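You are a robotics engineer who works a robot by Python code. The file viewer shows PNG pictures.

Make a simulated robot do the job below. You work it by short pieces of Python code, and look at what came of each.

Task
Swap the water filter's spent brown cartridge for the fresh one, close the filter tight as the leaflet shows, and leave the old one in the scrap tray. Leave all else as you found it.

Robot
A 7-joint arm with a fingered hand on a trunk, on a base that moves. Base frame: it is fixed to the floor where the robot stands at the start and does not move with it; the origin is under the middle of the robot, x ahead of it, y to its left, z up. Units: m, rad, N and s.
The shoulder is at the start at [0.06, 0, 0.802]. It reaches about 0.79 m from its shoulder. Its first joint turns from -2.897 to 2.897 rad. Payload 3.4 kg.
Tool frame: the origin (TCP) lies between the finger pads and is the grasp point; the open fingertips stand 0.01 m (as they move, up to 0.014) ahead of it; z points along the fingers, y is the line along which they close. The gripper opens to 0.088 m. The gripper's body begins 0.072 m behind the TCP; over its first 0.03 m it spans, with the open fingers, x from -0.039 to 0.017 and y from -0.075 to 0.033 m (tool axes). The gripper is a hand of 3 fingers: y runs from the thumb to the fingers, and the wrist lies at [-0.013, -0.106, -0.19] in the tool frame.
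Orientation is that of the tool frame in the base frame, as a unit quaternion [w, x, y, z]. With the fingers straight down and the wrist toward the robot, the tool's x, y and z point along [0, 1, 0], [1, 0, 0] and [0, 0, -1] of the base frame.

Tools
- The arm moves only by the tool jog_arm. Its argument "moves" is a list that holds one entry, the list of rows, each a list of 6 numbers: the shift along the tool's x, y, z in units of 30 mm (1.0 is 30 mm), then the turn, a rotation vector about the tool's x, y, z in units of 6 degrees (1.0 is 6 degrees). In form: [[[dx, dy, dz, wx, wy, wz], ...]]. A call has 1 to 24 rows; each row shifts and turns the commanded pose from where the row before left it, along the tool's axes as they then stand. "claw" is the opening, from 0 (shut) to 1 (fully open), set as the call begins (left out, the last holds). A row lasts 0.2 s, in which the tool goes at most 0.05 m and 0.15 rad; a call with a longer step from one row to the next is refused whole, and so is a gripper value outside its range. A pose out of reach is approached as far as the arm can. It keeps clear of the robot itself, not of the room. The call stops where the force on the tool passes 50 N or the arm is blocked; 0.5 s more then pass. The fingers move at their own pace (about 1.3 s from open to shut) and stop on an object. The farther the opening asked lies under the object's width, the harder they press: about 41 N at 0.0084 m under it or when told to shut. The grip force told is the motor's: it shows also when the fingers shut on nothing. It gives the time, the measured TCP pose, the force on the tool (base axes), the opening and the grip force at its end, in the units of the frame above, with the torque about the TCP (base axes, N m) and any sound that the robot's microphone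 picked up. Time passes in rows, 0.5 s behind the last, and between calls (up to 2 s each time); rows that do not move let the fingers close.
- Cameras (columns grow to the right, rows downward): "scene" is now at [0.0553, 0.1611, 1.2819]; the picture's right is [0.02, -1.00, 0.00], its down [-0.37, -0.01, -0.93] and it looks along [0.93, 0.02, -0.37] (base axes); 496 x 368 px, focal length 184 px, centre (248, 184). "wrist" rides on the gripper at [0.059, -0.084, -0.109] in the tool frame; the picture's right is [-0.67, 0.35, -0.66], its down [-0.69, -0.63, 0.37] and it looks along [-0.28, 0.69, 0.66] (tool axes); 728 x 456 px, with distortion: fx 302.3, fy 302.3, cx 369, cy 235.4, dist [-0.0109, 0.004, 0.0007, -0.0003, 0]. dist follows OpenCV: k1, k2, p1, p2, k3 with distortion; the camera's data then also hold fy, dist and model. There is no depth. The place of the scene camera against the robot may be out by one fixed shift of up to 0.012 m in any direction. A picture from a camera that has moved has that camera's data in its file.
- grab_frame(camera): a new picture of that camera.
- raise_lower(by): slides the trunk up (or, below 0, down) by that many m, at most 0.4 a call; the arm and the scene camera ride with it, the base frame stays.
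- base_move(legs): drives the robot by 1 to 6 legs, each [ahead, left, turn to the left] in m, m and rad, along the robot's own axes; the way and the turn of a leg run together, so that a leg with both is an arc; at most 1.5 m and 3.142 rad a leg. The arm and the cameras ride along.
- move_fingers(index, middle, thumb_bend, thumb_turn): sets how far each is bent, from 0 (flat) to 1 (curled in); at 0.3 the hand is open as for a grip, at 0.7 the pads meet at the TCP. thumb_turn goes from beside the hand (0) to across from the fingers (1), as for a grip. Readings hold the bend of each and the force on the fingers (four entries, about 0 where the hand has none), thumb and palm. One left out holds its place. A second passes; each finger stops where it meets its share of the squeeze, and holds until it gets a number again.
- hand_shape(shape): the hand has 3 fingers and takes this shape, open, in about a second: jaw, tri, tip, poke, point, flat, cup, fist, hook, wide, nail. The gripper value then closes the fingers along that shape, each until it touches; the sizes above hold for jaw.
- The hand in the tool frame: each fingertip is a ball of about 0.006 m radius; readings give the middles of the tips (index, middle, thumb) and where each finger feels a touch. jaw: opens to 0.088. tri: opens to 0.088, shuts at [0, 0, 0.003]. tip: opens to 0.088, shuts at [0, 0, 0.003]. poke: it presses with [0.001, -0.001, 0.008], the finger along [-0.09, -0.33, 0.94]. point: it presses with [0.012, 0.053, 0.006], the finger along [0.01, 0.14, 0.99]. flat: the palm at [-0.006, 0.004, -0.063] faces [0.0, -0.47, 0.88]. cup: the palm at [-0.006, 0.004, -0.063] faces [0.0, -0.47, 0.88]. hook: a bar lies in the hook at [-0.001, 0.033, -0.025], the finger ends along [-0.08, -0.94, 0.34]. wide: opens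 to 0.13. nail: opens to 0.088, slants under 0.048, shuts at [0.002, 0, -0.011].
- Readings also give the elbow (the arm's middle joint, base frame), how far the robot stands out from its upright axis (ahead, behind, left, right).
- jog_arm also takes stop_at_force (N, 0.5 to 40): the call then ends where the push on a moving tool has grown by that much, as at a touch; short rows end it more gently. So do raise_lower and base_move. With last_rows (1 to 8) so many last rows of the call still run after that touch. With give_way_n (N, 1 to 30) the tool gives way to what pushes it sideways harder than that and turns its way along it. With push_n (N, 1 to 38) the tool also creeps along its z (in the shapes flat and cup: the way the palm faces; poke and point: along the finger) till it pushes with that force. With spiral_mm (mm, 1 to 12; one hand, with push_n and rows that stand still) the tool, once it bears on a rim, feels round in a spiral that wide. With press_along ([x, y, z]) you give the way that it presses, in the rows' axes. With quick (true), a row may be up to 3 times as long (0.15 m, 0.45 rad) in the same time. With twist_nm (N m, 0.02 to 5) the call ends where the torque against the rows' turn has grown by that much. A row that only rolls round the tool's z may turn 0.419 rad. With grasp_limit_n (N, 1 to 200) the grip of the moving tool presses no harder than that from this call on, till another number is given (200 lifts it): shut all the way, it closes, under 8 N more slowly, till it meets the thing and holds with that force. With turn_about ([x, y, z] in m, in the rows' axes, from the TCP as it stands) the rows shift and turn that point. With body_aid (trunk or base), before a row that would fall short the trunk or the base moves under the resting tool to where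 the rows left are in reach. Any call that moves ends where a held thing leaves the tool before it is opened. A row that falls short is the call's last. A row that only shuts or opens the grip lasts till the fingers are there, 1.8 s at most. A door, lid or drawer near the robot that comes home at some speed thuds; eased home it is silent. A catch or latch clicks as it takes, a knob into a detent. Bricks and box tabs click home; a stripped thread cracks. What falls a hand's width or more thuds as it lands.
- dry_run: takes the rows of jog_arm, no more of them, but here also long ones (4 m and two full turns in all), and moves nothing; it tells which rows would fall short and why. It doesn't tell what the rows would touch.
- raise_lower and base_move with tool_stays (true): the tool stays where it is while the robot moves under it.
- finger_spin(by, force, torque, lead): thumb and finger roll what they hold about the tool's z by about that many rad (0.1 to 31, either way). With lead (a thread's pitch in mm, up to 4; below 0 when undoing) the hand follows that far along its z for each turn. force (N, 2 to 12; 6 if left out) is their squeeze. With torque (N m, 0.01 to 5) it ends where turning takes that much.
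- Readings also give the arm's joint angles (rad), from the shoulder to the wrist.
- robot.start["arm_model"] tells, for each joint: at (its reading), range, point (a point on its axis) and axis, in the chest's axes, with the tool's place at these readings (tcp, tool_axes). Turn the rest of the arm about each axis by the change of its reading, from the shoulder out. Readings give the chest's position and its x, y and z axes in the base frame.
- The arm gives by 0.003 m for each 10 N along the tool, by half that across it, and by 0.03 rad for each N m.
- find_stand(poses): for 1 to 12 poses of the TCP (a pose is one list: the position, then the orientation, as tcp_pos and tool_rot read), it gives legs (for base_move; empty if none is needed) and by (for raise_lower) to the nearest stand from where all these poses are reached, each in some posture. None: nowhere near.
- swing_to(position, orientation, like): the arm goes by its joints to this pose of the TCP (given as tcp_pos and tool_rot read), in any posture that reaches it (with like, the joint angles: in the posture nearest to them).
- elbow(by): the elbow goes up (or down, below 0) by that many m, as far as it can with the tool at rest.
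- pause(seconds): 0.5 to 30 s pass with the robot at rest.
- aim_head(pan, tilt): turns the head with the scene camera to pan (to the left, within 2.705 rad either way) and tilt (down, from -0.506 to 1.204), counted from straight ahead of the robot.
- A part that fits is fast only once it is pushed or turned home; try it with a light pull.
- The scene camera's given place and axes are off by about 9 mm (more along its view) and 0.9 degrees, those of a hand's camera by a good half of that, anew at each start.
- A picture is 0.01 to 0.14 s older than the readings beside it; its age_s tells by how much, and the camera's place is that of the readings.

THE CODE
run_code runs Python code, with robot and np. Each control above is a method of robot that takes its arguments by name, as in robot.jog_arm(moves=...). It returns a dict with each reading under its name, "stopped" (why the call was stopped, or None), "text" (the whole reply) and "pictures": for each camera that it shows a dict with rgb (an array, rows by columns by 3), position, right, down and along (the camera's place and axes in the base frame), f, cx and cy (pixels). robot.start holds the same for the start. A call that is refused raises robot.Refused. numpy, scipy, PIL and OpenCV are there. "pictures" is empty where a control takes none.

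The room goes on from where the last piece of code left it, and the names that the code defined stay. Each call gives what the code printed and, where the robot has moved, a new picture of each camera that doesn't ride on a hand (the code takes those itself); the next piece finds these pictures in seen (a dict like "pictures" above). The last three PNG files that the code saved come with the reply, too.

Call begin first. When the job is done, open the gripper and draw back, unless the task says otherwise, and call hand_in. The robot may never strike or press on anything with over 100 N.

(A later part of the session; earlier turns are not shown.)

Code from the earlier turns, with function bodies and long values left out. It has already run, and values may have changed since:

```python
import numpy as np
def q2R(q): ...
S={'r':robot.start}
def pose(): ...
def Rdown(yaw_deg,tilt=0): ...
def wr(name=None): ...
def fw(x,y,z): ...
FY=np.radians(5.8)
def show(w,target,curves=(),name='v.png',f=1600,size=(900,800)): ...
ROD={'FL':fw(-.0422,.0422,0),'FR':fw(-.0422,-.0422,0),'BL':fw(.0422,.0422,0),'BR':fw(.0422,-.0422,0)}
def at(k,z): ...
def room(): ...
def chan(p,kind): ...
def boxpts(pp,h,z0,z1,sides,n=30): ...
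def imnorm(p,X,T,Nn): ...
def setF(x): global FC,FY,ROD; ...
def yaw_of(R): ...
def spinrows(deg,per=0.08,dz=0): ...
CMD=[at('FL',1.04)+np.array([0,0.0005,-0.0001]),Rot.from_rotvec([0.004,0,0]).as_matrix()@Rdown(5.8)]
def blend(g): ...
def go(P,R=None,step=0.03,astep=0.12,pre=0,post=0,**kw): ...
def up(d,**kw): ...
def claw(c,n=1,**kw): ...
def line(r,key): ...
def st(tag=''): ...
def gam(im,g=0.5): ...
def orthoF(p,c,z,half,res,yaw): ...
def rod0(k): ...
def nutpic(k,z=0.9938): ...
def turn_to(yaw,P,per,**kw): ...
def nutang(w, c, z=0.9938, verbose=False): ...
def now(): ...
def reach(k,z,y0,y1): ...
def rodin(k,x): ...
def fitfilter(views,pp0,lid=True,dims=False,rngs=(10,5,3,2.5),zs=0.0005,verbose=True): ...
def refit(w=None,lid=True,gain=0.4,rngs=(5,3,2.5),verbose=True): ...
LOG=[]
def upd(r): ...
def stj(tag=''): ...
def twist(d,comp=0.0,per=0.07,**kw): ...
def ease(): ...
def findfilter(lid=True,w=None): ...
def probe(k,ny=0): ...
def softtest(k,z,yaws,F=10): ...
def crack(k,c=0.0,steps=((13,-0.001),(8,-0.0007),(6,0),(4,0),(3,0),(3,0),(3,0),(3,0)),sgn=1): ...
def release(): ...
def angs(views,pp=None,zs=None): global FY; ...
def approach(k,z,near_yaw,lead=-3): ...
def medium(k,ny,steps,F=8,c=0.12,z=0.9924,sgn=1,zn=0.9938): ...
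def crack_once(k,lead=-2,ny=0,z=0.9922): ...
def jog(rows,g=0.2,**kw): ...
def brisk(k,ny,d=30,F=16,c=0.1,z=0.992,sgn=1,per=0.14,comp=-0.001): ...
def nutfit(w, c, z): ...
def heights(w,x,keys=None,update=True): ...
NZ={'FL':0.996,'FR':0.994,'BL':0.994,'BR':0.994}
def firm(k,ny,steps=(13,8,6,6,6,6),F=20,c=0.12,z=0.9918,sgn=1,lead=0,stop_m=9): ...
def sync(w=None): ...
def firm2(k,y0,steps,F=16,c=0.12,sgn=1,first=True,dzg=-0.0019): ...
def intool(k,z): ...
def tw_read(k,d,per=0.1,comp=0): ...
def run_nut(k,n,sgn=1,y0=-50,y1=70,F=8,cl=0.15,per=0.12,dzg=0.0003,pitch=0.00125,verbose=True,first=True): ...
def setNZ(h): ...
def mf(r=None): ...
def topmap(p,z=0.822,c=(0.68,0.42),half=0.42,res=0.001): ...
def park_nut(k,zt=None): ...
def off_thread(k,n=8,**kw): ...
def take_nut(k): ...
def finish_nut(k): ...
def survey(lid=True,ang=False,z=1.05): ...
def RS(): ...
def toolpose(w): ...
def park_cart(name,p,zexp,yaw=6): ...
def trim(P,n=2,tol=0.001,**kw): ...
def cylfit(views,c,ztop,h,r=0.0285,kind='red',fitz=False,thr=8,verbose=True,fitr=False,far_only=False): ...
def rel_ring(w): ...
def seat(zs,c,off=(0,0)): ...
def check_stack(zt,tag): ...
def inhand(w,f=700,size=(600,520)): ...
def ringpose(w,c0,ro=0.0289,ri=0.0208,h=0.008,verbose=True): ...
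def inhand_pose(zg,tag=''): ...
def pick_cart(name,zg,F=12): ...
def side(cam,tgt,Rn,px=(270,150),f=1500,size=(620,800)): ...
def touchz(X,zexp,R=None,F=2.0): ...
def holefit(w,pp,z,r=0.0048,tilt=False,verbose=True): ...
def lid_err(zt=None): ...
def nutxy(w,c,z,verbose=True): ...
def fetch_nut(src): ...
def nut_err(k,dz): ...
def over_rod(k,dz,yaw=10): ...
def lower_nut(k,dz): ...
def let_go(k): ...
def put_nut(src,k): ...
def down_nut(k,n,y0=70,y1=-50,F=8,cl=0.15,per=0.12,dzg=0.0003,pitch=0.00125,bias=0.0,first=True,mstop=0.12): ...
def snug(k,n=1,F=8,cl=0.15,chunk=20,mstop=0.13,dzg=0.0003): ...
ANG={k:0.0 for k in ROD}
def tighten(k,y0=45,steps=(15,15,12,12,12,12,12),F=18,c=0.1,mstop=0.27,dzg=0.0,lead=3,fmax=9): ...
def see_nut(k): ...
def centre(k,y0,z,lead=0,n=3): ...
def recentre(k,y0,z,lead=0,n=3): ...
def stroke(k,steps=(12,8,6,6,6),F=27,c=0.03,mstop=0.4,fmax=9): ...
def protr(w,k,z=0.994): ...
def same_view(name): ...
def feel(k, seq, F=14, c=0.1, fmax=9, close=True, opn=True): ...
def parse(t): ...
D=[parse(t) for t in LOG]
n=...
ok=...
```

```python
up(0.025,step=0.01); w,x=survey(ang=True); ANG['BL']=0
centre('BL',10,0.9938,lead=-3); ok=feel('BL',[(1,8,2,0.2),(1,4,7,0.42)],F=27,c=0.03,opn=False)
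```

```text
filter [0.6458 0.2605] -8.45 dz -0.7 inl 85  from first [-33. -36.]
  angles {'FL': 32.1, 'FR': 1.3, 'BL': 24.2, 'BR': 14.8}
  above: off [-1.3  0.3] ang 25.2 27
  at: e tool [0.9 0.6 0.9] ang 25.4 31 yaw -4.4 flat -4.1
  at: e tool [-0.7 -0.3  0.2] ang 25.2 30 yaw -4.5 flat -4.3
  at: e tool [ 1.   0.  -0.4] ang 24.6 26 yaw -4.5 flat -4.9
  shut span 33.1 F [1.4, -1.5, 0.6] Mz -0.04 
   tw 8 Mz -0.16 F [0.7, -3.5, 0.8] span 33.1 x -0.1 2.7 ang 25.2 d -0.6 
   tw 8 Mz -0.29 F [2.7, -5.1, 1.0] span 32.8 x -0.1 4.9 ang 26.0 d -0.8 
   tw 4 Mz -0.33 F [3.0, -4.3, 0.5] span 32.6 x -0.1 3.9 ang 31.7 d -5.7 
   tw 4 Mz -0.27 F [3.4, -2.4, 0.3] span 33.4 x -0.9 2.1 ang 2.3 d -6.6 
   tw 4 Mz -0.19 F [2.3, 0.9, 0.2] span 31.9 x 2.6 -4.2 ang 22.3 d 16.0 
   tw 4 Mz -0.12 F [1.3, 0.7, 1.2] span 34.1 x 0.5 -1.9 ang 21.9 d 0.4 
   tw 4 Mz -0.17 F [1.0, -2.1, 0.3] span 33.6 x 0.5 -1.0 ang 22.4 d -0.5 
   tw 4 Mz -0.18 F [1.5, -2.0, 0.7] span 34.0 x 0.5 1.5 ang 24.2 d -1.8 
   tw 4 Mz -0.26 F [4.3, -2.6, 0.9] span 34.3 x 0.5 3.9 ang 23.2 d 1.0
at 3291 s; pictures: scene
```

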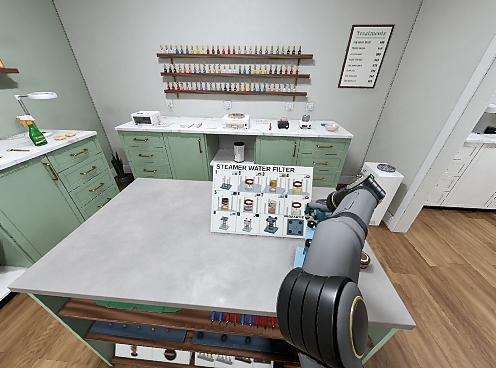

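```python
ok=feel('BL',[(-1,6,5,-0.06)],F=27,c=0.03,close=False,opn=True)
up(0.025,step=0.01); w,x=survey(ang=True)
NZ['FL']=0.9942
run_nut('FL',3,sgn=1)
w,x=survey(ang=True); heights(w,x)
```

```text
shut span 34.3 F [4.3, -2.6, 0.9] Mz -0.26 
   tw -6 Mz -0.09 F [1.6, -2.0, 0.9] span 33.9 x 0.5 1.1 ang 24.8 d -1.6 
   tw -6 Mz -0.07 F [-0.2, 0.8, 0.1] span 33.6 x 0.5 -0.8 ang 21.9 d 2.9 
   tw -6 Mz 0.01 F [-0.5, 1.0, -0.3] span 32.2 x -0.1 -2.6 ang 22.0 d -0.1 
  BL angle 21.4 turned in all 3.2 F [-0.8, -0.4, -0.6]
filter [0.6456 0.2609] -8.39 dz 0.0 inl 95  from first [-33. -36.]
  angles {'FL': 32.2, 'FR': 3.9, 'BL': 23.2, 'BR': 15.1}
  (off cmd by [ 3.6 -2.1 -1.4] )
   0 span 34 33 F [-0.1, -0.8, 1.5] Mz -0.01 e [ 1.1  1.  -0. ] 
   1 span 35 34 F [4.1, -1.9, 0.0] Mz -0.03 e [ 1.5 -0.7 -0.9] 
   2 span 35 37 F [0.1, 0.9, 0.7] Mz 0.02 e [-0.4 -0.9 -0.8] 
filter [0.6466 0.2609] -8.55 dz -1.0 inl 85  from first [-32. -36.]
  angles {'FL': 25.8, 'FR': 1.9, 'BL': 22.9, 'BR': 13.6}
  heights {'FL': (997.2, 26.3, -0.1, 40.0), 'BR': (995.1, 12.9, 0.1, 43.0), 'FR': (995.2, 1.9, 0.2, 34.0), 'BL': (995.3, 21.9, -0.1, 45.0)}
at 3336 s; pictures: scene
```

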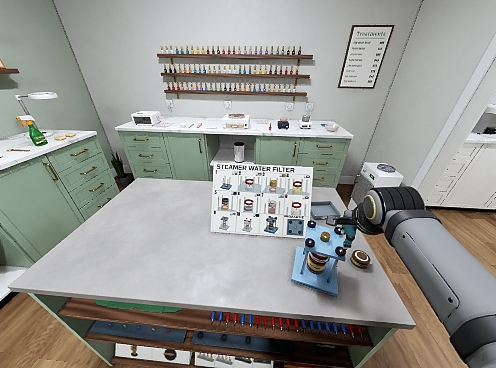

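```python
def track(k,n=1,y0=70,y1=-50,F=8,cl=0.15,chunk=15,mstop=0.15,sgn=-1):
    z=NZ[k]+0.0003; a,b=(y0,y1) if sgn<0 else (y1,y0)
    go(at(k,max(CMD[0][2],z+0.025)),Rdown(a),step=0.025,astep=0.14,claw=0.42); go(at(k,z),step=0.008)
    done=False; last=S['A'][k]
    for i in range(n):
        z=NZ[k]+0.0003
        if i: turn_to(a,at(k,z),0.149,pre=1,claw=0.42)
        r=claw(cl,1,grasp_limit_n=F); out=[]; y=a
        while abs(y-b)>1:
            y+=sgn*chunk
            r=turn_to(y,at(k,NZ[k]+0.0003+sgn*0.00125*chunk/360),0.12,g=0); t=r['fingertips']; span=t[0][1]-t[2][1]
            try: an=see_nut(k)[1]
            except Exception: an=None
            if an is None: da=-sgn*chunk*0.95; last=(last-da)%36
            else: da=((last-an)*(-sgn)+10)%36-10; da*=-sgn; last=an
            ANG[k]+=da; NZ[k]-=0.00125*da/360; S['A'][k]=last
            out.append('%.0f:%.2f'%(ANG[k],r['moment'][2]))
            if r['stopped'] or np.linalg.norm(r['ft_force'])>8 or span<0.026 or abs(r['moment'][2])>mstop: done=True; break
        print(' ',k,'NZ %.1f'%(NZ[k]*1000),'ang',round(last,1),out,r['stopped'] or '')
        if done: break
    claw(0.45,1); an=see_nut(k)[1]; print('  open ang',an); up(0.025,step=0.012); return done
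ANG['FL']=-353.6
track('FL',4)
w,x=survey(ang=True)
```

```text
FL NZ 995.0 ang 20.2 ['-345:0.03', '-330:0.00', '-315:0.00', '-300:0.01', '-285:0.01', '-270:0.04', '-258:0.02', '-240:0.04'] 
  FL NZ 994.6 ang 11.8 ['-232:0.04', '-212:0.04', '-195:0.05', '-181:0.03', '-167:0.04', '-155:0.03', '-138:0.07', '-124:0.09'] 
  FL NZ 994.2 ang 5.9 ['-112:0.05', '-96:0.05', '-82:0.02', '-65:0.01', '-50:0.02', '-37:0.05', '-22:0.02', '-10:0.06'] 
  FL NZ 994.1 ang 0.8 ['-8:0.07', '-4:0.14', '7:0.15', '20:0.14', '31:0.20'] 
  open ang 35.9
filter [0.6459 0.2615] -8.63 dz -0.6 inl 85  from first [-33. -35.]
  angles {'FL': 0.1, 'FR': 2.4, 'BL': 22.1, 'BR': 13.3}
at 3399 s; pictures: scene
```

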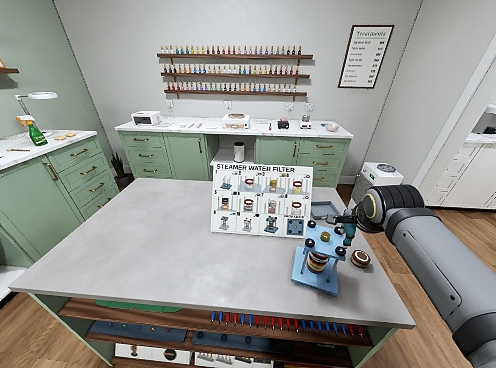

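```python
NZ['BR']=0.9942; a0=S['A']['BR']
run_nut('BR',3,sgn=1,y0=-55,y1=65)
w,x=survey(ang=True); a1=S['A']['BR']; back=350+((a1-a0-350+18)%36-18); print('backed',back)
ANG['BR']=-14-back
track('BR',4,y0=65,y1=-55,mstop=0.17)
w,x=survey(ang=True)
```

```text
0 span 36 36 F [-0.4, 0.3, -1.9] Mz -0.02 e [-0.5 -0.6  0.9] 
   1 span 35 36 F [2.0, -1.0, 1.6] Mz 0.0 e [ 0.1 -0.6 -0.3] 
   2 span 35 35 F [2.5, -1.7, 1.6] Mz 0.0 e [ 0.7 -1.   0.6] 
filter [0.6459 0.2606] -8.6 dz 0.0 inl 91  from first [-33. -36.]
  angles {'FL': 0.4, 'FR': 3.5, 'BL': 23.3, 'BR': 29.2}
backed 339.9
  BR NZ 995.0 ang 24.6 ['-346:0.05', '-330:0.04', '-315:0.02', '-299:0.03', '-284:0.03', '-268:0.03', '-256:0.05', '-241:-0.01'] 
  BR NZ 994.6 ang 14.1 ['-229:0.05', '-214:0.05', '-198:0.02', '-182:0.02', '-168:0.06', '-154:0.09', '-140:0.03', '-123:0.01'] 
  BR NZ 994.2 ang 15.4 ['-110:0.02', '-94:0.05', '-78:0.02', '-63:0.04', '-49:0.06', '-38:0.09', '-28:0.13', '-16:0.14'] 
  BR NZ 994.2 ang 11.7 ['-17:0.03', '-12:0.19'] 
  open ang 10.8
filter [0.6467 0.2607] -8.59 dz -1.3 inl 88  from first [-32. -36.]
  angles {'FL': 0.5, 'FR': 2.8, 'BL': 23.4, 'BR': 13.5}
at 3496 s; pictures: scene
```

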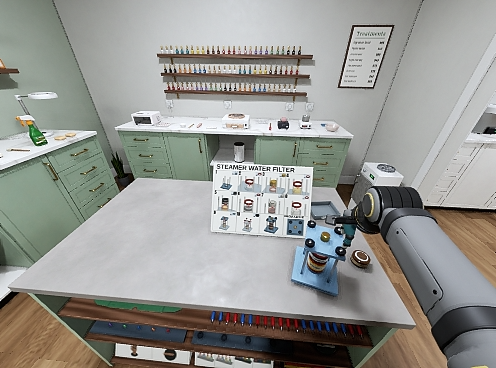

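```python
ANG['BR']=-13
for k in ROD: NZ[k]=0.9940
centre('BR',35,0.9938,lead=3); w=stroke('BR',steps=(12,8,6,6,6,6),F=27,c=0.03,mstop=0.36)
```

```text
above: off [-1.2  0.5] ang 11.0 39
  at: e tool [-0.1 -0.9  1.6] ang 11.2 42 yaw 23.4 flat 23.6
  at: e tool [ 0.6  0.5 -1.4] ang 10.8 47 yaw 23.4 flat 23.2
  at: e tool [-0.6 -0.3  0.2] ang 11.0 51 yaw 23.4 flat 23.4
  soft span 36.4 x 0.0001 0.0005 F [2.7, 0.6, -0.5]
  shut span 33.7 x 0.0003 0.0015 F [2.6, 0.1, -0.7] Mz -0.03 
   tw 12 Mz 0.07 F [0.2, 2.1, -0.3] span 32.9 x 0.6 -2.6 ang 11.0 d 0.0 ff 26.9 25.6  
   tw 8 Mz 0.16 F [1.0, 2.2, 0.2] span 33.0 x 0.4 -2.6 ang 6.4 d 4.6 ff 27.9 26.5  
   tw 6 Mz 0.15 F [1.9, -0.1, 0.0] span 33.0 x 0.4 -2.6 ang 32.6 d 9.8 ff 27.4 26.5  
   tw 6 Mz 0.14 F [2.2, -1.3, -0.1] span 32.6 x 0.3 -0.5 ang 25.3 d 7.3 ff 27.5 26.1  
   tw 6 Mz 0.15 F [1.6, -2.0, 0.1] span 32.6 x 0.3 -0.5 ang 19.5 d 5.8 ff 27.4 26.4  
   tw 6 Mz 0.23 F [1.5, -3.1, 0.1] span 31.9 x 0.3 1.8 ang None d None ff 25.9 23.9  
   unwind Mz 0.11 F [2.0, -4.0, 0.1]
  BR angle 7.1 turned in all 26.9 F [0.8, 0.1, 0.5]
at 3513 s; pictures: scene
```

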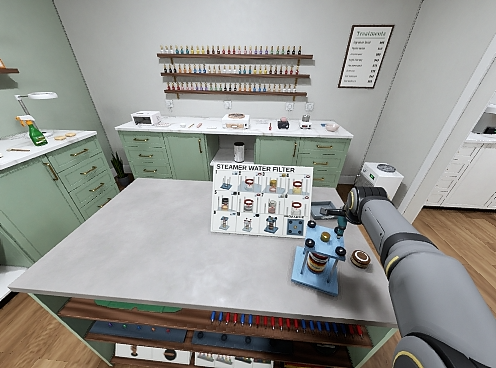

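```python
def unwind(k,m):
    # take the twist out of the fingers in steps, then ease and open
    for i in range(5):
        if m<0.12: break
        r=twist(8,0,per=0.14); m=r['moment'][2]
        if r['stopped'] or r['fingertips'][2][0]>0.004: break
    return m
def stroke(k,steps=(12,8,6,6,6),F=27,c=0.03,mstop=0.4,fmax=9):
    P0=CMD[0].copy(); last=S['A'][k]
    r=claw(c,2,grasp_limit_n=8); r=claw(c,2,grasp_limit_n=F)
    t=r['fingertips']; span0=t[0][1]-t[2][1]; out=[]
    peak=0; m=0; tmin=0
    if not r['stopped'] and span0>0.027:
      for i,d in enumerate(steps):
        r=twist(-d,0.0004*(i<2),per=0.07); t=r['fingertips']; span=t[0][1]-t[2][1]
        try: c_,a,w,n=see_nut(k)
        except Exception: a=None
        if a is not None:
            da=(last-a+10)%36-10; ANG[k]+=da; last=a; S['A'][k]=a
        m=r['moment'][2]; peak=max(peak,m); tmin=min(tmin,t[2][0])
        out.append('%.0f%s M%.2f F%.0f x%.1f'%(ANG[k],'?'*(a is None),m,np.linalg.norm(r['ft_force']),t[2][0]*1000)+(line(r,'sound') or ''))
        if r['stopped'] or np.linalg.norm(r['ft_force'])>fmax or span<max(0.025,span0-0.0045) or m>=mstop or (m>0.2 and t[2][0]>max(tmin+0.003,-0.0015)) or (peak>0.25 and m<0.6*peak): break
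    print('  ',k,'span %.1f'%(span0*1000),out,r['stopped'] or '')
    if not r['stopped']: m=unwind(k,m)
    claw(c,1,grasp_limit_n=8); r=claw(0.45,1); CMD[0]=P0
    c_,a,w,n=see_nut(k)
    if a is not None: ANG[k]+=(last-a+18)%36-18; S['A'][k]=a
    print('   -> angle',a,'depth',round(ANG[k],1),'unwound to',m,'F',r['ft_force']); return peak
ANG['FL']=32
up(0.025,step=0.01); w,x=survey(ang=True)
centre('FL',35,0.9938,lead=4); stroke('FL',steps=(12,8,6,6,6,6),F=30,c=0.02,mstop=0.42)
up(0.025,step=0.01); w,x=survey(ang=True)
centre('BR',35,0.9938,lead=4); stroke('BR',steps=(12,8,6,6,6,6),F=30,c=0.02,mstop=0.42)
up(0.025,step=0.01); w,x=survey(ang=True)
```

```text
filter [0.6469 0.261 ] -8.68 dz -0.7 inl 89  from first [-32. -36.]
  angles {'FL': 0.3, 'FR': 3.5, 'BL': 23.5, 'BR': 9.4}
  above: off [ 0.4 -1.1] ang 3.4 67
  at: e tool [-1.2 -0.5 -0.8] ang 2.9 59 yaw 52.8 flat 52.3
  at: e tool [1.1 0.3 0.3] ang 3.7 62 yaw 52.8 flat 53.1
  at: e tool [ 0.2 -0.3  0.2] ang 2.6 68 yaw 52.8 flat 52.0
  (off cmd by [-0.3  4.3  0.2] )
   FL span 33.7 ['34 M0.14 F5 x-2.0', '35 M0.12 F2 x-2.0', '37 M0.25 F3 x-2.0', '46 M0.21 F3 x-1.1', '58 M0.27 F3 x3.8'] 
   -> angle 11.3 depth 59.3 unwound to 0.14 F [-0.7, 0.4, -0.4]
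filter [0.6466 0.2605] -8.7 dz -0.7 inl 90  from first [-32. -36.]
  angles {'FL': 10.5, 'FR': 3.7, 'BL': 22.3, 'BR': 10.0}
  above: off [-0.3  0.3] ang 9.0 40
  at: e tool [-0.3 -0.2  0.7] ang 8.6 46 yaw 22.4 flat 21.9
   BR span 34.9 ['26 M0.01 F1 x-1.8', '27 M0.12 F2 x-2.3', '29 M0.24 F3 x-3.9', '36 M0.31 F3 x-3.0', '52 M0.29 F3 x3.2'] 
   -> angle 19.9 depth 51.6 unwound to 0.19 F [0.0, -0.1, 0.4]
filter [0.6471 0.2598] -8.7 dz -0.1 inl 91  from first [-32. -37.]
  angles {'FL': 11.5, 'FR': 1.3, 'BL': 22.5, 'BR': 20.4}
at 3557 s; pictures: scene
```

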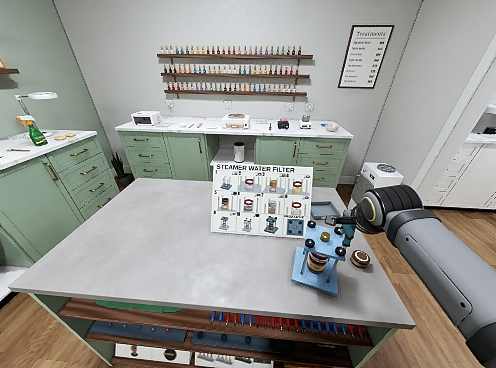

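```python
ANG['BL']=-34; ANG['FR']=85
centre('BL',35,0.9938,lead=4); stroke('BL',steps=(12,8,6,6,6,6,6),F=27,c=0.03,mstop=0.35)
recentre('BL',35,0.9938,lead=4); stroke('BL',steps=(12,8,6,6,6,6,6),F=27,c=0.03,mstop=0.35)
up(0.025,step=0.01); w,x=survey(ang=True)
```

```text
above: off [-0.7 -0.4] ang 22.4 61
  at: e tool [ 1.  -1.2 -0.1] ang 23.3 53 yaw 35.7 flat 36.6
  at: e tool [-0.8  1.5 -0.4] ang 0.4 22 yaw 35.7 flat 36.6
  at: e tool [ 0.5 -2.2 -0.4] ang 21.8 28 yaw 35.7 flat 35.1
   BL span 33.2 ['-34 M0.11 F4 x-4.9', '-29 M0.16 F3 x-4.5', '-23 M0.18 F4 x0.9', '-17 M0.20 F4 x0.9', '-12 M0.23 F3 x0.9'] 
   -> angle 1.2 depth -13.4 unwound to 0.03 F [0.7, -0.1, 0.2]
  at: e tool [-0.1 -0.5  0.2] ang 2.0 60 yaw 50.5 flat 51.3
   BL span 33.0 ['-11 M0.19 F4 x-4.1', '-9 M0.19 F5 x-2.3', '-2 M0.27 F6 x-0.1'] 
  (off cmd by [-0.8  4.2  0.4] )
  (off cmd by [-0.8  4.4  0.6] )
  (off cmd by [-1.2  4.3  0.5] )
   -> angle 25.8 depth -1.2 unwound to 0.2 F [-0.7, -0.3, 0.1]
filter [0.6468 0.2602] -8.54 dz -0.6 inl 89  from first [-32. -36.]
  angles {'FL': 11.5, 'FR': 3.3, 'BL': 28.0, 'BR': 19.6}
at 3591 s; pictures: scene
```

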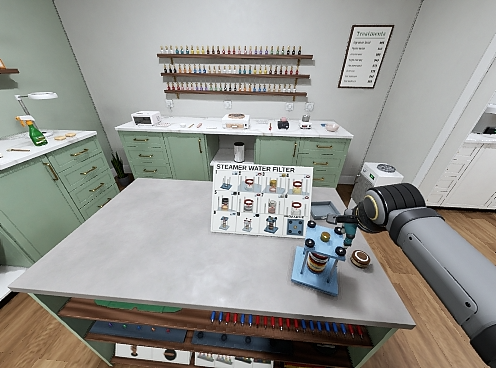

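```python
def visit(k,n=1,y0=35,**kw):
    kw.setdefault('steps',(12,8,6,5,5,5)); kw.setdefault('F',32); kw.setdefault('c',0.01); kw.setdefault('mstop',0.46)
    import io,contextlib
    for i in range(n):
        with contextlib.redirect_stdout(io.StringIO()):
            (centre if i==0 else recentre)(k,y0,0.9937,lead=5)
        d0=ANG[k]; pk=stroke(k,**kw)
        if np.linalg.norm(pose()[0]-CMD[0])>0.004 or pk>=kw['mstop']: break
    up(0.025,step=0.01); w,x=survey(ang=True); return w,x
visit('FL',1); visit('BR',1); visit('FL',1); visit('BR',1); print(ANG)
```

```text
FL span 33.1 ['60 M0.05 F3 x-5.3', '61 M0.20 F3 x-7.1', '64 M0.27 F3 x-3.3', '74 M0.31 F3 x1.1'] 
   -> angle 33.9 depth 74.4 unwound to 0.21 F [-0.5, -0.4, -0.2]
filter [0.6465 0.2609] -8.66 dz -0.9 inl 89  from first [-32. -36.]
  angles {'FL': 32.8, 'FR': 2.5, 'BL': 27.7, 'BR': 20.0}
  (off cmd by [1.1 4.  0.6] )
   BR span 32.5 ['49 M0.10 F7 x-2.5', '51 M0.15 F9 x-4.5'] 
   -> angle 20.2 depth 50.6 unwound to 0.1 F [0.1, 0.4, 0.0]
filter [0.6475 0.2607] -8.62 dz -0.9 inl 86  from first [-31. -36.]
  angles {'FL': 32.7, 'FR': 3.2, 'BL': 27.6, 'BR': 20.9}
  (off cmd by [-0.5  4.5 -0.4] )
  (off cmd by [-0.7  4.6 -0.6] )
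   FL span 33.5 ['74 M0.18 F4 x-4.4', '75 M0.23 F7 x-3.8', '75 M0.32 F6 x-3.8', '75? M-0.05 F11 x13.6'] stopped in row 2: the held thing left the tool; the commanded pose is now the measured one
  (off cmd by [-0.7 -3.8  2.3] )
  (off cmd by [2.2 1.6 9.4] )
   -> angle None depth 75.4 unwound to -0.05 F [8.3, 10.0, 9.1]
  (off cmd by [-0.8 -0.2 -5.2] )
  (off cmd by [-2.3  2.3 -4. ] )
filter [0.6244 0.2684] 10.95 dz 0.1 inl 94 from first place [-54. -28.]
  angles {'FL': 20.4, 'FR': 35.2, 'BL': 27.2, 'BR': 20.2}
  (off cmd by [-1.4  4.6 -0.5] )
  (off cmd by [-1.1  4.4 -0.5] )
  (off cmd by [-0.4  4.1 -1.4] )
   BR span 31.5 ['50 M0.10 F6 x-3.3', '50 M0.27 F8 x-3.7', '57 M0.36 F6 x-3.1', '75 M-0.03 F11 x12.1'] stopped in row 2: the held thing left the tool; the commanded pose is now the measured one
   -> angle None depth 75.0 unwound to -0.03 F [-0.1, 0.1, -0.4]
filter [0.6224 0.2644] 6.84 dz -0.2 inl 77 MOVED from first [-56. -32.]
  angles {'FL': 20.0, 'FR': 2.9, 'BL': 28.1, 'BR': 11.8}
  resync [ 2.   2.2 -0.2]
{'FL': np.float64(75.39999999999999), 'FR': 85, 'BL': np.float64(-1.1999999999999993), 'BR': np.float64(74.99999999999999)}
at 3671 s; pictures: scene
```

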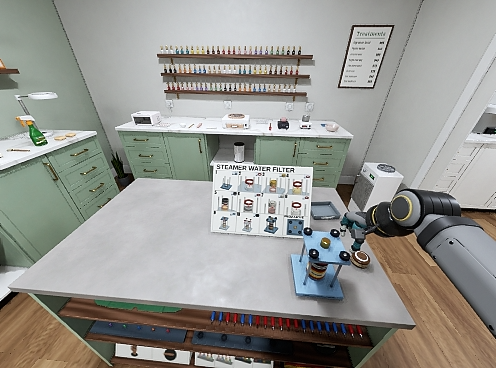

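```python
D=[parse(t) for t in LOG[-900:]]
def dump(t0,t1):
    for d in D:
        if t0<=d['time_s']<=t1:
            R=q2R(d['tool_rot']); f=R.T@np.array(d['ft_force']); t=np.array(d['fingertips'])*1000
            tc=[l for l in LOG[-900:][D.index(d)].split('\n') if l.startswith('touch')]
            print(d['time_s'],'yaw %.1f'%yaw_of(R),'Mz %.2f'%d['moment'][2],'Ft',f.round(1),'b',d['bend'],'I',t[0].round(1),'T',t[2].round(1),'ff',d['finger forces'][0],d['finger forces'][4],tc[0][6:] if tc else '')
dump(3256,3271); print(); dump(3625,3645); print(); dump(3655,3668)
```

```text
3256.2 yaw 50.0 Mz 0.02 Ft [0.2 0.4 0. ] b [0.51, 0.93, 0.51, 1.0] I [-0.1 26.   3.2] T [ -0.8 -26.9   1.5] ff 0.1 0.0 
3256.8 yaw 49.9 Mz -0.01 Ft [ 0.3 -0.4 -0.2] b [0.51, 0.93, 0.51, 1.0] I [-0.1 26.   3.2] T [ -0.8 -26.9   1.5] ff 0.0 0.0 
3258.5 yaw 49.9 Mz -0.02 Ft [0.  0.6 1.4] b [0.58, 0.96, 0.59, 1.0] I [ 0.3 18.7  3. ] T [  0.4 -17.7   1.1] ff 6.9 6.5  [[-0.0003, 0.015, 0.003], -, [0.0006, -0.0132, 0.0019]]
3259.5 yaw 49.8 Mz -0.01 Ft [-1.1  1.  -0. ] b [0.59, 1.0, 0.6, 1.0] I [ 0.1 18.6  3. ] T [  1.5 -15.4   2.1] ff 22.3 21.6  [[0.0015, 0.0152, 0.0027], -, [0.0004, -0.0134, 0.0016]]
3260.5 yaw 40.2 Mz 0.06 Ft [2.1 0.5 0.9] b [0.59, 1.0, 0.6, 1.0] I [ 1.3 18.5  2.3] T [ -3.3 -15.2   1.9] ff 31.1 30.8  [[0.001, 0.0159, 0.0032], -, [-0.0022, -0.0122, 0.0019]]
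3261.4 yaw 30.4 Mz 0.07 Ft [ 3.7 -1.1 -0.8] b [0.6, 1.0, 0.6, 1.0] I [ 2.2 17.   3.2] T [ -5.2 -13.2   0.7] ff 31.3 32.0  [[0.0017, 0.016, 0.0035], -, [-0.0042, -0.011, 0.0008]]
3262.1 yaw 27.5 Mz 0.18 Ft [ 2.  -1.2  0.3] b [0.6, 1.0, 0.6, 1.0] I [ 2.2 17.   3.2] T [ -4.1 -15.5   1.6] ff 33.0 33.8  [[0.0009, 0.0148, 0.0027], -, [-0.0033, -0.0121, 0.0021]]
3262.7 yaw 24.9 Mz 0.32 Ft [2.9 0.6 0.6] b [0.6, 1.0, 0.6, 1.0] I [ 2.2 17.   3.2] T [ -4.1 -15.5   1.6] ff 35.0 34.0  [[0.0011, 0.015, 0.0033], -, [-0.0024, -0.0122, 0.0023]]
3263.3 yaw 22.0 Mz 0.42 Ft [ 2.9  1.3 -0.5] b [0.6, 1.0, 0.6, 1.0] I [ 2.2 17.   3.2] T [ -4.1 -15.5   1.6] ff 36.5 34.9  [[0.0011, 0.0156, 0.0027], -, [-0.0037, -0.0121, 0.0026]]
3263.9 yaw 19.1 Mz 0.49 Ft [2.9 2.1 0. ] b [0.6, 1.0, 0.6, 1.0] I [ 2.2 17.   3.2] T [ -4.1 -15.3   0.9] ff 38.8 36.5  [[0.0007, 0.0148, 0.0031], -, [-0.0037, -0.012, 0.0014]]
3264.9 yaw 25.8 Mz 0.41 Ft [ 0.6  1.7 -0.1] b [0.6, 1.0, 0.6, 1.0] I [ 0.8 17.5  2.2] T [ -2.1 -15.7   2. ] ff 37.2 35.3  [[0.0008, 0.0148, 0.0027], -, [-0.0014, -0.012, 0.0023]]
3265.7 yaw 32.9 Mz 0.37 Ft [-1.2  1.5 -0.1] b [0.59, 1.0, 0.6, 1.0] I [-0.1 17.9  2.5] T [  1.  -15.9   1.8] ff 34.5 33.6  [[0.0001, 0.0158, 0.0027], -, [0.0019, -0.0115, 0.0017]]
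3266.6 yaw 39.4 Mz 0.33 Ft [-2.9  0.1 -0.3] b [0.59, 1.0, 0.61, 0.99] I [-0.1 17.9  2.5] T [  5.2 -15.3   2. ] ff 30.8 29.7  [[-0.0004, 0.0156, 0.0031], -, [0.0046, -0.0118, 0.0024]]
3267.5 yaw 46.5 Mz 0.15 Ft [-4.7  1.2 -0.8] b [0.59, 1.0, 0.61, 0.97] I [-0.1 17.9  2.5] T [  7.5 -14.1   2. ] ff 31.5 28.7  [[0.0005, 0.0146, 0.0032], -, [0.0052, -0.0114, 0.0024]]
3268.4 yaw 53.1 Mz -0.02 Ft [-4.7 -0.1  0.3] b [0.59, 1.0, 0.61, 0.97] I [-0.1 17.9  2.5] T [  7.9 -14.2   1.8] ff 32.2 29.6  [[0.0003, 0.0143, 0.0033], -, [0.0077, -0.0114, 0.0019]]
3269.3 yaw 53.2 Mz -0.05 Ft [0.6 1.4 0.1] b [0.59, 1.0, 0.6, 1.0] I [-0.1 17.9  2.5] T [  1.2 -15.2   2.3] ff 12.1 9.5  [[0.0, 0.0153, 0.0029], -, [0.0013, -0.0128, 0.0024]]
3270.6 yaw 53.2 Mz -0.02 Ft [ 0.2 -0.1 -0.4] b [0.52, 0.94, 0.53, 1.0] I [ 0.2 26.   2.6] T [ -0.2 -26.6   3.5] ff 0.0 0.1 

3625.8 yaw 38.2 Mz 0.00 Ft [-0.5 -0.4 -0.1] b [0.51, 0.93, 0.52, 1.0] I [ 0.6 26.   3.5] T [  1.2 -26.1   3.1] ff 0.0 0.0 
3626.6 yaw 38.0 Mz -0.02 Ft [ 0.1 -0.1 -0.8] b [0.51, 0.93, 0.52, 1.0] I [ 0.6 26.   3.5] T [  1.2 -26.1   3.1] ff 0.1 0.0 
3628.8 yaw -8.5 Mz -0.01 Ft [ 0.4 -0.4 -0.5] b [0.51, 0.93, 0.53, 1.0] I [ 0.6 26.   3.5] T [  1.2 -26.1   3.1] ff 0.1 0.0 
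3629.5 yaw -8.5 Mz 0.00 Ft [-0.4 -0.1 -0.5] b [0.51, 0.93, 0.53, 1.0] I [ 0.6 26.   3.5] T [  1.2 -26.1   3.1] ff 0.0 0.0 
3631.9 yaw 46.9 Mz 0.00 Ft [ 0.1  0.7 -0.1] b [0.51, 0.93, 0.53, 1.0] I [ 0.6 26.   3.5] T [  1.2 -26.1   3.1] ff 0.0 0.0 
3633.5 yaw 46.9 Mz -0.02 Ft [-0.3 -0.4 -0.9] b [0.51, 0.93, 0.53, 1.0] I [ 0.6 26.   3.5] T [  1.2 -26.1   3.1] ff 0.1 0.0 
3634.4 yaw 49.8 Mz -0.01 Ft [-0.5 -0.9 -0.6] b [0.51, 0.93, 0.53, 1.0] I [ 0.6 26.   3.5] T [  1.2 -26.1   3.1] ff 0.0 0.1 
3636.0 yaw 49.9 Mz 0.06 Ft [-0.   1.8 -0.4] b [0.59, 0.97, 0.6, 1.0] I [ 0.2 16.8  4. ] T [  0.4 -18.    1.5] ff 8.6 6.6  [[0.0, 0.0141, 0.0044], -, [0.0, -0.0143, 0.0022]]
3637.0 yaw 50.0 Mz 0.03 Ft [ 1.1  0.  -0.8] b [0.6, 1.0, 0.6, 1.0] I [ 0.4 16.   2. ] T [ -1.6 -17.5   1.5] ff 31.7 31.4  [[0.0008, 0.0135, 0.003], -, [-0.0007, -0.0133, 0.0014]]
3638.1 yaw 38.3 Mz 0.18 Ft [ 3.7  0.9 -0.3] b [0.6, 1.0, 0.6, 1.0] I [ 0.7 16.2  4.7] T [ -4.4 -17.1   2.3] ff 34.0 31.2  [[-0.0003, 0.0138, 0.0037], -, [-0.0044, -0.0133, 0.0012]]
3639.0 yaw 30.2 Mz 0.23 Ft [6.4 2.5 0.1] b [0.61, 1.0, 0.6, 1.0] I [ 0.6 16.3  3.8] T [ -3.8 -15.8   1.8] ff 33.0 27.1  [[0.0, 0.0135, 0.0029], -, [-0.0021, -0.014, 0.0021]]
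3639.9 yaw 24.5 Mz 0.32 Ft [6.4 0.1 0.3] b [0.62, 1.0, 0.6, 1.0] I [ 1.7 14.2  3.1] T [ -3.8 -15.8   1.8] ff 34.9 30.8  [[0.0013, 0.0144, 0.0032], -, [-0.0015, -0.0115, 0.0022]]
3641.2 yaw 19.0 Mz -0.05 Ft [10.1  3.   4.4] b [0.75, 1.0, 0.86, 1.0] I [ 3.5 -6.5 -2.6] T [ 13.6  15.6 -10.7] ff 0.0 0.0 
3642.9 yaw 19.0 Mz 0.03 Ft [ 0.3  3.3 -2.6] b [0.72, 0.95, 0.76, 1.0] I [4.5 1.5 1.8] T [-1.4  4.8 -1.5] ff 0.0 8.5  [-, -, [-0.0008, -0.0002, -0.0031]]
3645.0 yaw 19.0 Mz -0.01 Ft [ 6.8 11.  -9.3] b [0.51, 0.93, 0.35, 0.99] I [ 2.2 26.4  3.9] T [  3.9 -35.3   1.7] ff 0.0 0.0 

3656.6 yaw 17.7 Mz 0.04 Ft [1.5 0.6 0.4] b [0.57, 0.98, 0.61, 1.0] I [-0.4 18.4  4.3] T [ -0.2 -16.9   2.7] ff 4.6 3.4  [[-0.0007, 0.0156, 0.0038], -, [-0.0008, -0.0118, 0.0032]]
3657.7 yaw 17.7 Mz 0.07 Ft [ 5.  -0.5 -0.2] b [0.59, 1.0, 0.61, 1.0] I [ 0.7 17.3  3.3] T [  0.4 -14.2   2.4] ff 30.1 29.7  [[-0.0003, 0.0148, 0.0031], -, [0.0007, -0.0114, 0.0019]]
3658.8 yaw 5.8 Mz 0.10 Ft [ 5.7 -1.8 -0.8] b [0.6, 1.0, 0.6, 1.0] I [ 2.1 17.3  2.7] T [ -3.3 -14.9   1.9] ff 30.3 30.5  [[0.0013, 0.0156, 0.0019], -, [-0.0037, -0.0113, 0.0012]]
3659.8 yaw -1.8 Mz 0.27 Ft [ 8.  -0.6 -0.6] b [0.61, 1.0, 0.6, 1.0] I [ 3.  16.9  3.5] T [ -3.7 -14.6   2.1] ff 34.0 30.3  [[0.0011, 0.0143, 0.0032], -, [-0.0038, -0.0119, 0.0015]]
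3660.8 yaw -7.5 Mz 0.36 Ft [ 6.  -0.6 -0.6] b [0.61, 1.0, 0.6, 1.0] I [ 1.7 16.4  2.7] T [ -3.1 -15.2   1.9] ff 35.4 31.4  [[0.0015, 0.0153, 0.0038], -, [-0.0031, -0.012, 0.0021]]
3661.8 yaw -9.7 Mz -0.03 Ft [5.8 9.  3.9] b [0.74, 1.0, 0.94, 1.0] I [ 2.9 -2.1 -2. ] T [ 12.1  18.2 -12.2] ff 17.8 0.1  [[0.001, 0.0012, -0.0035], -, -]
3663.5 yaw -9.7 Mz 0.05 Ft [ 5.7  0.8 -1.9] b [0.71, 0.94, 0.83, 1.0] I [0.7 5.1 1.4] T [ 9.5  5.2 -1.7] ff 12.9 0.0  [[0.002, 0.0039, 0.0015], -, -]
3666.3 yaw -9.7 Mz 0.00 Ft [ 0.1 -0.1  0.4] b [0.51, 0.93, 0.51, 1.0] I [ 0.1 25.3  4.6] T [ -0.3 -27.6   1.9] ff 0.0 0.1 
3667.4 yaw -9.7 Mz 0.00 Ft [-0.3 -0.1  0.7] b [0.51, 0.93, 0.51, 1.0] I [ 0.1 25.3  4.6] T [ -0.3 -27.6   1.9] ff 0.1 0.0
at 3671 s; pictures: none, as the robot has not moved
```

```python
def ftool(r=None):
    r=r or S['r']; return pose()[1].T@mf(r)
def nullrow(f,gain=0.00028,lim=0.0016,ffx=0.0):
    s=np.clip(gain*np.where(np.abs(f[:2])>0.8,f[:2],0)*[1,0.7],-lim,lim)+[ffx,0]; return s
def tw2(d,s,per=0.08):
    rows=[list(x) for x in spinrows(d,per)]
    for x in rows: x[0]=s[0]/len(rows)/0.03; x[1]=s[1]/len(rows)/0.03
    return jog(rows,g=0)
def stroke(k,steps=(12,8,5,4,4,4,4),F=34,c=0.16,mstop=0.46,fmax=8):
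    P0=CMD[0].copy(); last=S['A'][k]
    r=claw(c,2,grasp_limit_n=8); r=claw(c,2,grasp_limit_n=F)
    for i in range(2):
        f=ftool()
        if np.linalg.norm(f[:2])<1.8 or r['stopped']: break
        s=nullrow(f); r=jog([[s[0]/0.03,s[1]/0.03,0,0,0,0]],g=0)
    t=r['fingertips']; span0=t[0][1]-t[2][1]; out=[]; ff=r['finger forces'][4]
    peak=0; m=0; tmin=0
    if not r['stopped'] and span0>0.027:
      for i,d in enumerate(steps):
        r=tw2(-d,nullrow(ftool(),ffx=[0.0008,0.0005,0][min(i,2)])); t=r['fingertips']; span=t[0][1]-t[2][1]
        try: c_,a,w,n=see_nut(k)
        except Exception: a=None
        if a is not None:
            da=(last-a+10)%36-10; ANG[k]+=da; last=a; S['A'][k]=a
        m=r['moment'][2]; peak=max(peak,m); tmin=min(tmin,t[2][0]); f=ftool()
        out.append('%.0f%s M%.2f F%.0f,%.0f x%.1f'%(ANG[k],'?'*(a is None),m,f[0],f[1],t[2][0]*1000)+(line(r,'sound') or ''))
        if r['stopped'] or np.linalg.norm(r['ft_force'])>fmax or span<max(0.025,span0-0.0045) or m>=mstop or (m>0.2 and t[2][0]>max(tmin+0.003,-0.0015)) or (peak>0.25 and m<0.6*peak): break
    print('  ',k,'span %.1f'%(span0*1000),'N',ff,out,r['stopped'] or '')
    if not r['stopped']:
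        for i in range(5):
            if m<0.12: break
            r=tw2(8,nullrow(ftool()),per=0.14); m=r['moment'][2]
            if r['stopped'] or r['fingertips'][2][0]>0.004: break
        claw(c,1,grasp_limit_n=8)
    r=claw(0.45,1,grasp_limit_n=8); CMD[0]=P0
    try: c_,a,w,n=see_nut(k)
    except Exception: a=None
    if a is not None: ANG[k]+=(last-a+18)%36-18; S['A'][k]=a
    print('   -> angle',a,'depth',round(ANG[k],1),'unwound to',m,'F',r['ft_force']); return peak
def visit(k,n=1,y0=35,**kw):
    import io,contextlib
    for i in range(n):
        with contextlib.redirect_stdout(io.StringIO()):
            (centre if i==0 else recentre)(k,y0,0.9937,lead=5)
        pk=stroke(k,**kw)
        if np.linalg.norm(pose()[0]-CMD[0])>0.005 or pk>=kw.get('mstop',0.46): break
    up(0.025,step=0.01); w,x=survey(ang=True); return w,x
w,x=survey(ang=True); heights(w,x)
ANG['FL']=88; ANG['BR']=58
w,x=visit('BR')
show(w,fw(0,0,0.985),name='a.png',f=1100,size=(900,800))
```

```text
filter [0.6227 0.2642] 6.77 dz -0.5 inl 79  from first [-56. -32.]
  angles {'FL': 19.7, 'FR': 2.9, 'BL': 28.8, 'BR': 10.4}
  heights {'FL': (995.3, 19.2, 0.3, 41.0), 'BR': (994.5, 10.7, 0.1, 48.0), 'FR': (994.7, 1.4, -0.0, 49.0), 'BL': (994.8, 26.8, -0.3, 32.0)}
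  (off cmd by [ 2.5  4.2 -1.6] )
   BR span 33.4 N 21.8 ['57 M0.15 F4,2 x-1.1', '59 M0.26 F5,2 x-2.0', '58 M-0.06 F5,10 x9.5'] 
  (off cmd by [ 1.2  4.6 -0.3] )
   -> angle 14.1 depth 54.3 unwound to -0.06 F [1.0, 0.4, 0.6]
  (off cmd by [-0.1  4.4 -1.8] )
  (off cmd by [-0.3  5.1 -0.3] )
filter [0.6222 0.2634] 6.61 dz -0.3 inl 77  from first [-57. -33.]
  angles {'FL': 19.0, 'FR': 2.3, 'BL': 29.3, 'BR': 11.5}
at 3691 s; pictures: scene, a.png
```

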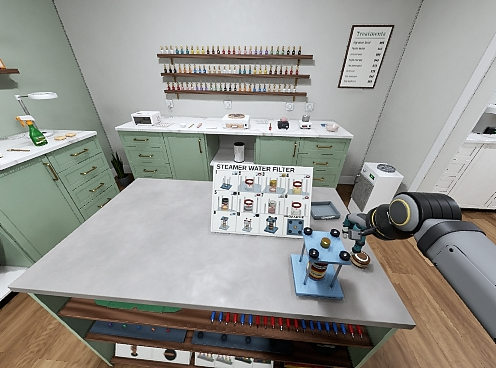

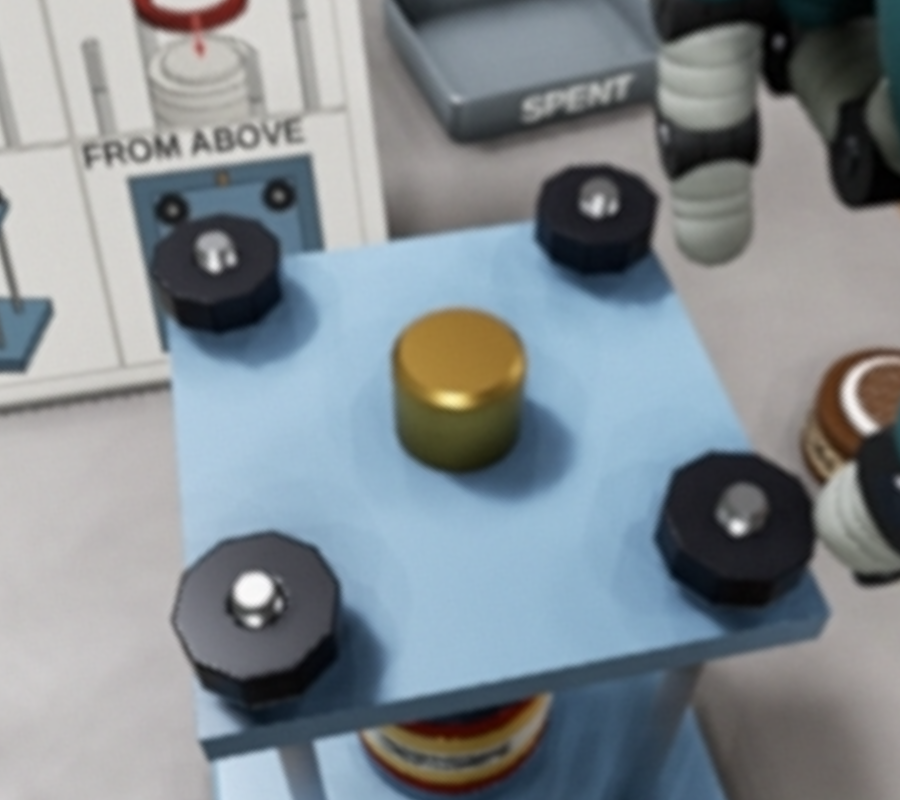

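```python
D=[parse(t) for t in LOG[-120:]]
def dump(t0,t1,c):
    for d in D:
        if t0<=d['time_s']<=t1:
            R=q2R(d['tool_rot']); f=R.T@np.array(d['ft_force']); t=np.array(d['fingertips'])*1000; p=R.T@(np.array(d['tcp_pos'])-c)*1000
            print(d['time_s'],'yaw %.1f'%yaw_of(R),'Mz %.2f'%d['moment'][2],'Ft',f.round(1),'p',p.round(1),'b',d['bend'],'I',t[0].round(1),'T',t[2].round(1),'ff',d['finger forces'][0],d['finger forces'][4],d['joint angles'])
dump(3672,3691,at('BR',0.9937)); print(CMD[0],pose()[0])
```

```text
3672.5 yaw 6.6 Mz 0.03 Ft [-1.   0.4  0.7] p [  7.7 -93.1 -56.1] b [0.51, 0.93, 0.51, 1.0] I [ 0.1 25.3  4.6] T [ -0.3 -27.6   1.9] ff 0.0 0.1 [-0.607, -0.541, -0.648, 1.937, -0.318, 1.002, 0.002]
3674.0 yaw 40.5 Mz 0.02 Ft [ 0.6 -0.   0.8] p [ -0.9  -2.1 -55.1] b [0.51, 0.93, 0.51, 1.0] I [ 0.1 25.3  4.6] T [ -0.3 -27.6   1.9] ff 0.0 0.0 [-1.632, -0.445, -1.662, 1.424, -0.024, 1.169, -0.747]
3675.2 yaw 40.5 Mz 0.03 Ft [ 0.4 -0.7 -0.8] p [ 2.6 -2.2 -9.3] b [0.51, 0.93, 0.51, 1.0] I [ 0.1 25.3  4.6] T [ -0.3 -27.6   1.9] ff 0.0 0.0 [-1.555, -0.464, -1.63, 1.6, -0.024, 1.023, -0.785]
3676.2 yaw 40.5 Mz -0.02 Ft [-0.  -1.2 -0.1] p [ 1.6 -1.4 -1.8] b [0.51, 0.93, 0.51, 1.0] I [ 0.1 25.3  4.6] T [ -0.3 -27.6   1.9] ff 0.0 0.0 [-1.555, -0.469, -1.634, 1.625, -0.028, 0.998, -0.791]
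3676.7 yaw 40.5 Mz -0.01 Ft [-0.7 -0.2  0.3] p [ 1.9 -1.3  1. ] b [0.51, 0.93, 0.51, 1.0] I [ 0.1 25.3  4.6] T [ -0.3 -27.6   1.9] ff 0.0 0.0 [-1.56, -0.473, -1.639, 1.623, -0.03, 0.997, -0.791]
3677.2 yaw 40.2 Mz 0.00 Ft [ 0.4  0.  -0.8] p [ 1.9 -1.4  1. ] b [0.51, 0.93, 0.51, 1.0] I [ 0.1 25.3  4.6] T [ -0.3 -27.6   1.9] ff 0.1 0.1 [-1.56, -0.473, -1.641, 1.623, -0.03, 0.997, -0.791]
3678.6 yaw 40.4 Mz 0.01 Ft [-0.5  3.1  0.5] p [ 1.5 -0.3  0.2] b [0.59, 0.98, 0.57, 1.0] I [-0.1 16.9  3.2] T [  0.5 -18.1   2. ] ff 7.9 5.1 [-1.564, -0.475, -1.642, 1.621, -0.031, 0.997, -0.791]
3679.6 yaw 40.6 Mz 0.05 Ft [ 1.1  1.7 -1.1] p [ 1.9 -0.4  0.2] b [0.6, 1.0, 0.6, 1.0] I [-0.4 16.4  2.9] T [ -0.6 -16.2   2.2] ff 30.4 27.7 [-1.564, -0.475, -1.641, 1.623, -0.031, 0.997, -0.792]
3680.4 yaw 40.6 Mz 0.05 Ft [ 1.4  1.  -1.4] p [ 0.6 -0.6  1.5] b [0.6, 1.0, 0.6, 1.0] I [-0.4 16.4  2.9] T [  0.9 -17.    2.5] ff 22.3 21.8 [-1.571, -0.475, -1.646, 1.62, -0.033, 0.997, -0.789]
3681.6 yaw 29.1 Mz 0.15 Ft [4.1 2.4 0.1] p [ 3.8 -0.2  1.6] b [0.6, 1.0, 0.6, 1.0] I [-0.4 16.6  4. ] T [ -1.1 -17.2   1.9] ff 26.2 20.9 [-1.436, -0.347, -1.574, 1.707, 0.026, 0.888, -0.644]
3682.7 yaw 21.1 Mz 0.26 Ft [ 5.2  1.7 -0.7] p [ 5.7  0.1 -0.7] b [0.61, 1.0, 0.6, 1.0] I [ 0.2 14.5  3.9] T [ -2.  -16.5   1.4] ff 24.4 19.2 [-1.307, -0.253, -1.482, 1.759, 0.066, 0.824, -0.536]
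3683.7 yaw 15.5 Mz -0.06 Ft [5.2 9.5 0.1] p [8.5 3.1 1. ] b [0.69, 1.0, 0.77, 0.97] I [1.6 8.8 2.4] T [ 9.5  2.4 -3.4] ff 10.6 8.5 [-1.194, -0.188, -1.377, 1.787, 0.073, 0.789, -0.435]
3684.6 yaw 15.4 Mz -0.12 Ft [ 8.5  9.8 -1.4] p [ 9.3  1.9 -0.3] b [0.66, 0.96, 0.79, 0.97] I [1.5 8.6 3.5] T [ 8.3 -1.1 -1.6] ff 1.8 10.7 [-1.189, -0.188, -1.37, 1.784, 0.072, 0.789, -0.428]
3686.4 yaw 15.4 Mz -0.01 Ft [ 0.1  1.1 -0.6] p [ 8.   0.5 -0. ] b [0.52, 0.93, 0.51, 1.0] I [-0.4 25.4  3.3] T [ -0.1 -26.3   1.9] ff 0.0 0.0 [-1.189, -0.187, -1.372, 1.782, 0.072, 0.791, -0.428]
3687.5 yaw 15.5 Mz 0.01 Ft [0.9 0.4 0.1] p [  4.5   0.2 -23.8] b [0.52, 0.93, 0.51, 1.0] I [-0.4 25.4  3.3] T [ -0.1 -26.3   1.9] ff 0.0 0.0 [-1.175, -0.183, -1.356, 1.705, 0.07, 0.869, -0.421]
3688.5 yaw 15.5 Mz -0.01 Ft [0.  0.7 0.2] p [  5.7   0.3 -41. ] b [0.52, 0.93, 0.51, 1.0] I [-0.4 25.4  3.3] T [ -0.1 -26.3   1.9] ff 0.1 0.0 [-1.173, -0.176, -1.351, 1.653, 0.073, 0.922, -0.412]
3690.4 yaw 6.8 Mz 0.04 Ft [-0.6 -0.1 -0.2] p [  9.1 -93.  -57.6] b [0.52, 0.93, 0.51, 1.0] I [-0.4 25.4  3.3] T [ -0.1 -26.3   1.9] ff 0.1 0.1 [-0.613, -0.541, -0.644, 1.932, -0.321, 1.009, 0.007]
3690.9 yaw 6.8 Mz 0.02 Ft [-0.2 -0.4 -0.6] p [  9.8 -93.4 -57. ] b [0.52, 0.93, 0.51, 1.0] I [-0.4 25.4  3.3] T [ -0.1 -26.3   1.9] ff 0.0 0.0 [-0.613, -0.541, -0.644, 1.936, -0.321, 1.005, 0.007]
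[0.57639365 0.22448099 1.05031165] [0.5753 0.2255 1.0507]
at 3691 s; pictures: none, as the robot has not moved
```

```python
def rel(k,z=0.9937):
    w=wr(); P,R=toolpose(w)
    try: a=nutang(w,ROD[k],NZ[k])
    except Exception: a=None
    good=a is not None and a[1]>=20
    c=ROD[k][:2]+(a[3]/1000 if good else 0)
    return R.T@(P-at(c,z)),(a[0] if good else None),yaw_of(R)
def tw3(d,s,per=0.08,**kw):
    rows=[list(x) for x in spinrows(d,per)]
    for x in rows:
        for j in range(3): x[j]=s[j]/len(rows)/0.03
    return jog(rows,g=0,**kw)
def stroke2(k,y0=35,lead=5,steps=(7,7,6,5,4,4,4,4),F=34,c=0.11,mstop=0.46,fmax=8,first=True,z=0.9937,px=0.0007):
    a=S['A'][k]; fl=lambda a,y: y+((np.degrees(FY)+a+18+lead-y+18)%36-18)
    yaw=fl(a,y0)
    if first:
        go(at(k,max(CMD[0][2],z+0.025)),Rdown(yaw+20),step=0.025,claw=0.45); go(at(k,z+0.008),step=0.012); go(at(k,z),step=0.004)
    else: go(at(k,z),Rdown(yaw+20),step=0.004,astep=0.14,claw=0.45)
    tw3(-9,[0,0,0],per=0.1); As=[]; pre=[]
    for i in range(3):
        p,an,y=rel(k,z); pre.append((p*1000).round(1).tolist())
        if an is not None: As.append(a+(an-a+18)%36-18)
        yaw=fl(np.mean(As) if As else a,yaw); d=max(1.0,(y-yaw)/(3-i))
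        tw3(-d,np.clip(-0.75*p,-0.003,0.003))
    p,an,y=rel(k,z); pre.append((p*1000).round(1).tolist())
    if an is not None: As.append(a+(an-a+18)%36-18)
    last=np.mean(As)%36 if As else a; S['A'][k]=last
    print('  ',k,'pre',pre,'lead %.1f'%(y-yaw+lead))
    if abs(p[0])>0.0018 or abs(p[2])>0.002: print('   off centre'); return 0
    r=claw(c,2,grasp_limit_n=8); r=claw(c,1,grasp_limit_n=F)
    t=r['fingertips']; span0=t[0][1]-t[2][1]; out=[]; peak=0; m=0; tmin=0
    if not r['stopped'] and span0>0.027:
      p,_,_=rel(k,z)
      for i,d in enumerate(steps):
        s=np.clip(-0.6*(p-[px if i else px/2,0,0]),-0.0012,0.0012)*[1,0.5,0.4]
        r=tw3(-d,s); t=r['fingertips']; span=t[0][1]-t[2][1]
        p,a,_=rel(k,z)
        if a is not None: ANG[k]+=(last-a+10)%36-10; last=a; S['A'][k]=a
        m=r['moment'][2]; peak=max(peak,m); tmin=min(tmin,t[2][0]); f=ftool()
        out.append('%.0f%s M%.2f N%.0f F%.0f,%.0f p%.1f x%.1f'%(ANG[k],'?'*(a is None),m,r['finger forces'][4],f[0],f[1],p[0]*1000,t[2][0]*1000)+(line(r,'sound') or ''))
        if r['stopped'] or np.linalg.norm(f)>fmax or abs(p[0])>0.0032 or span<max(0.025,span0-0.0045) or m>=mstop or (m>0.2 and t[2][0]>max(tmin+0.003,0.0)) or (peak>0.25 and m<0.6*peak): break
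    print('    span %.1f'%(span0*1000),out,r['stopped'] or '')
    if not r['stopped']:
        for i in range(4):
            if m<0.15: break
            r=tw3(8,[0,0,0],per=0.14); m=r['moment'][2]
            if r['stopped'] or r['fingertips'][2][0]>0.003: break
        claw(c,1,grasp_limit_n=8)
    r=claw(0.45,1,grasp_limit_n=8)
    p,a,_=rel(k,z); CMD[0]=at(k,z)+pose()[1]@p
    if a is not None: ANG[k]+=(last-a+18)%36-18; S['A'][k]=a
    print('    -> angle',a,'depth',round(ANG[k],1),'unwound to',m,'F',r['ft_force']); return peak
def visit(k,n=1,**kw):
    for i in range(n):
        pk=stroke2(k,first=i==0,**kw)
        if pk>=kw.get('mstop',0.46) or S['r']['stopped'] or np.linalg.norm(S['r']['ft_force'])>3 or np.linalg.norm(CMD[0][:2]-ROD[k][:2])>0.005: break
    up(0.025,step=0.01); w,x=survey(ang=True); return w,x
ANG['BR']=57
w,x=visit('BR')
```

```text
BR pre [[-0.5, 3.4, 1.0], [0.4, 0.7, -0.5], [0.0, -0.5, -0.2], [-0.5, 0.7, 0.4]] lead 5.0
    span 33.2 ['56 M0.14 N31 F2,1 p0.0 x-2.6', '57 M0.21 N27 F4,1 p3.3 x0.1'] 
  (off cmd by [ 0.5  3.9 -1.3] )
  (off cmd by [ 0.5  4.1 -1.1] )
    -> angle 10.8 depth 57.2 unwound to 0.13 F [-0.3, -0.1, 0.4]
filter [0.6235 0.2645] 6.62 dz 0.0 inl 80  from first [-55. -32.]
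  angles {'FL': 19.5, 'FR': 3.0, 'BL': 29.7, 'BR': 11.2}
at 3710 s; pictures: scene
```

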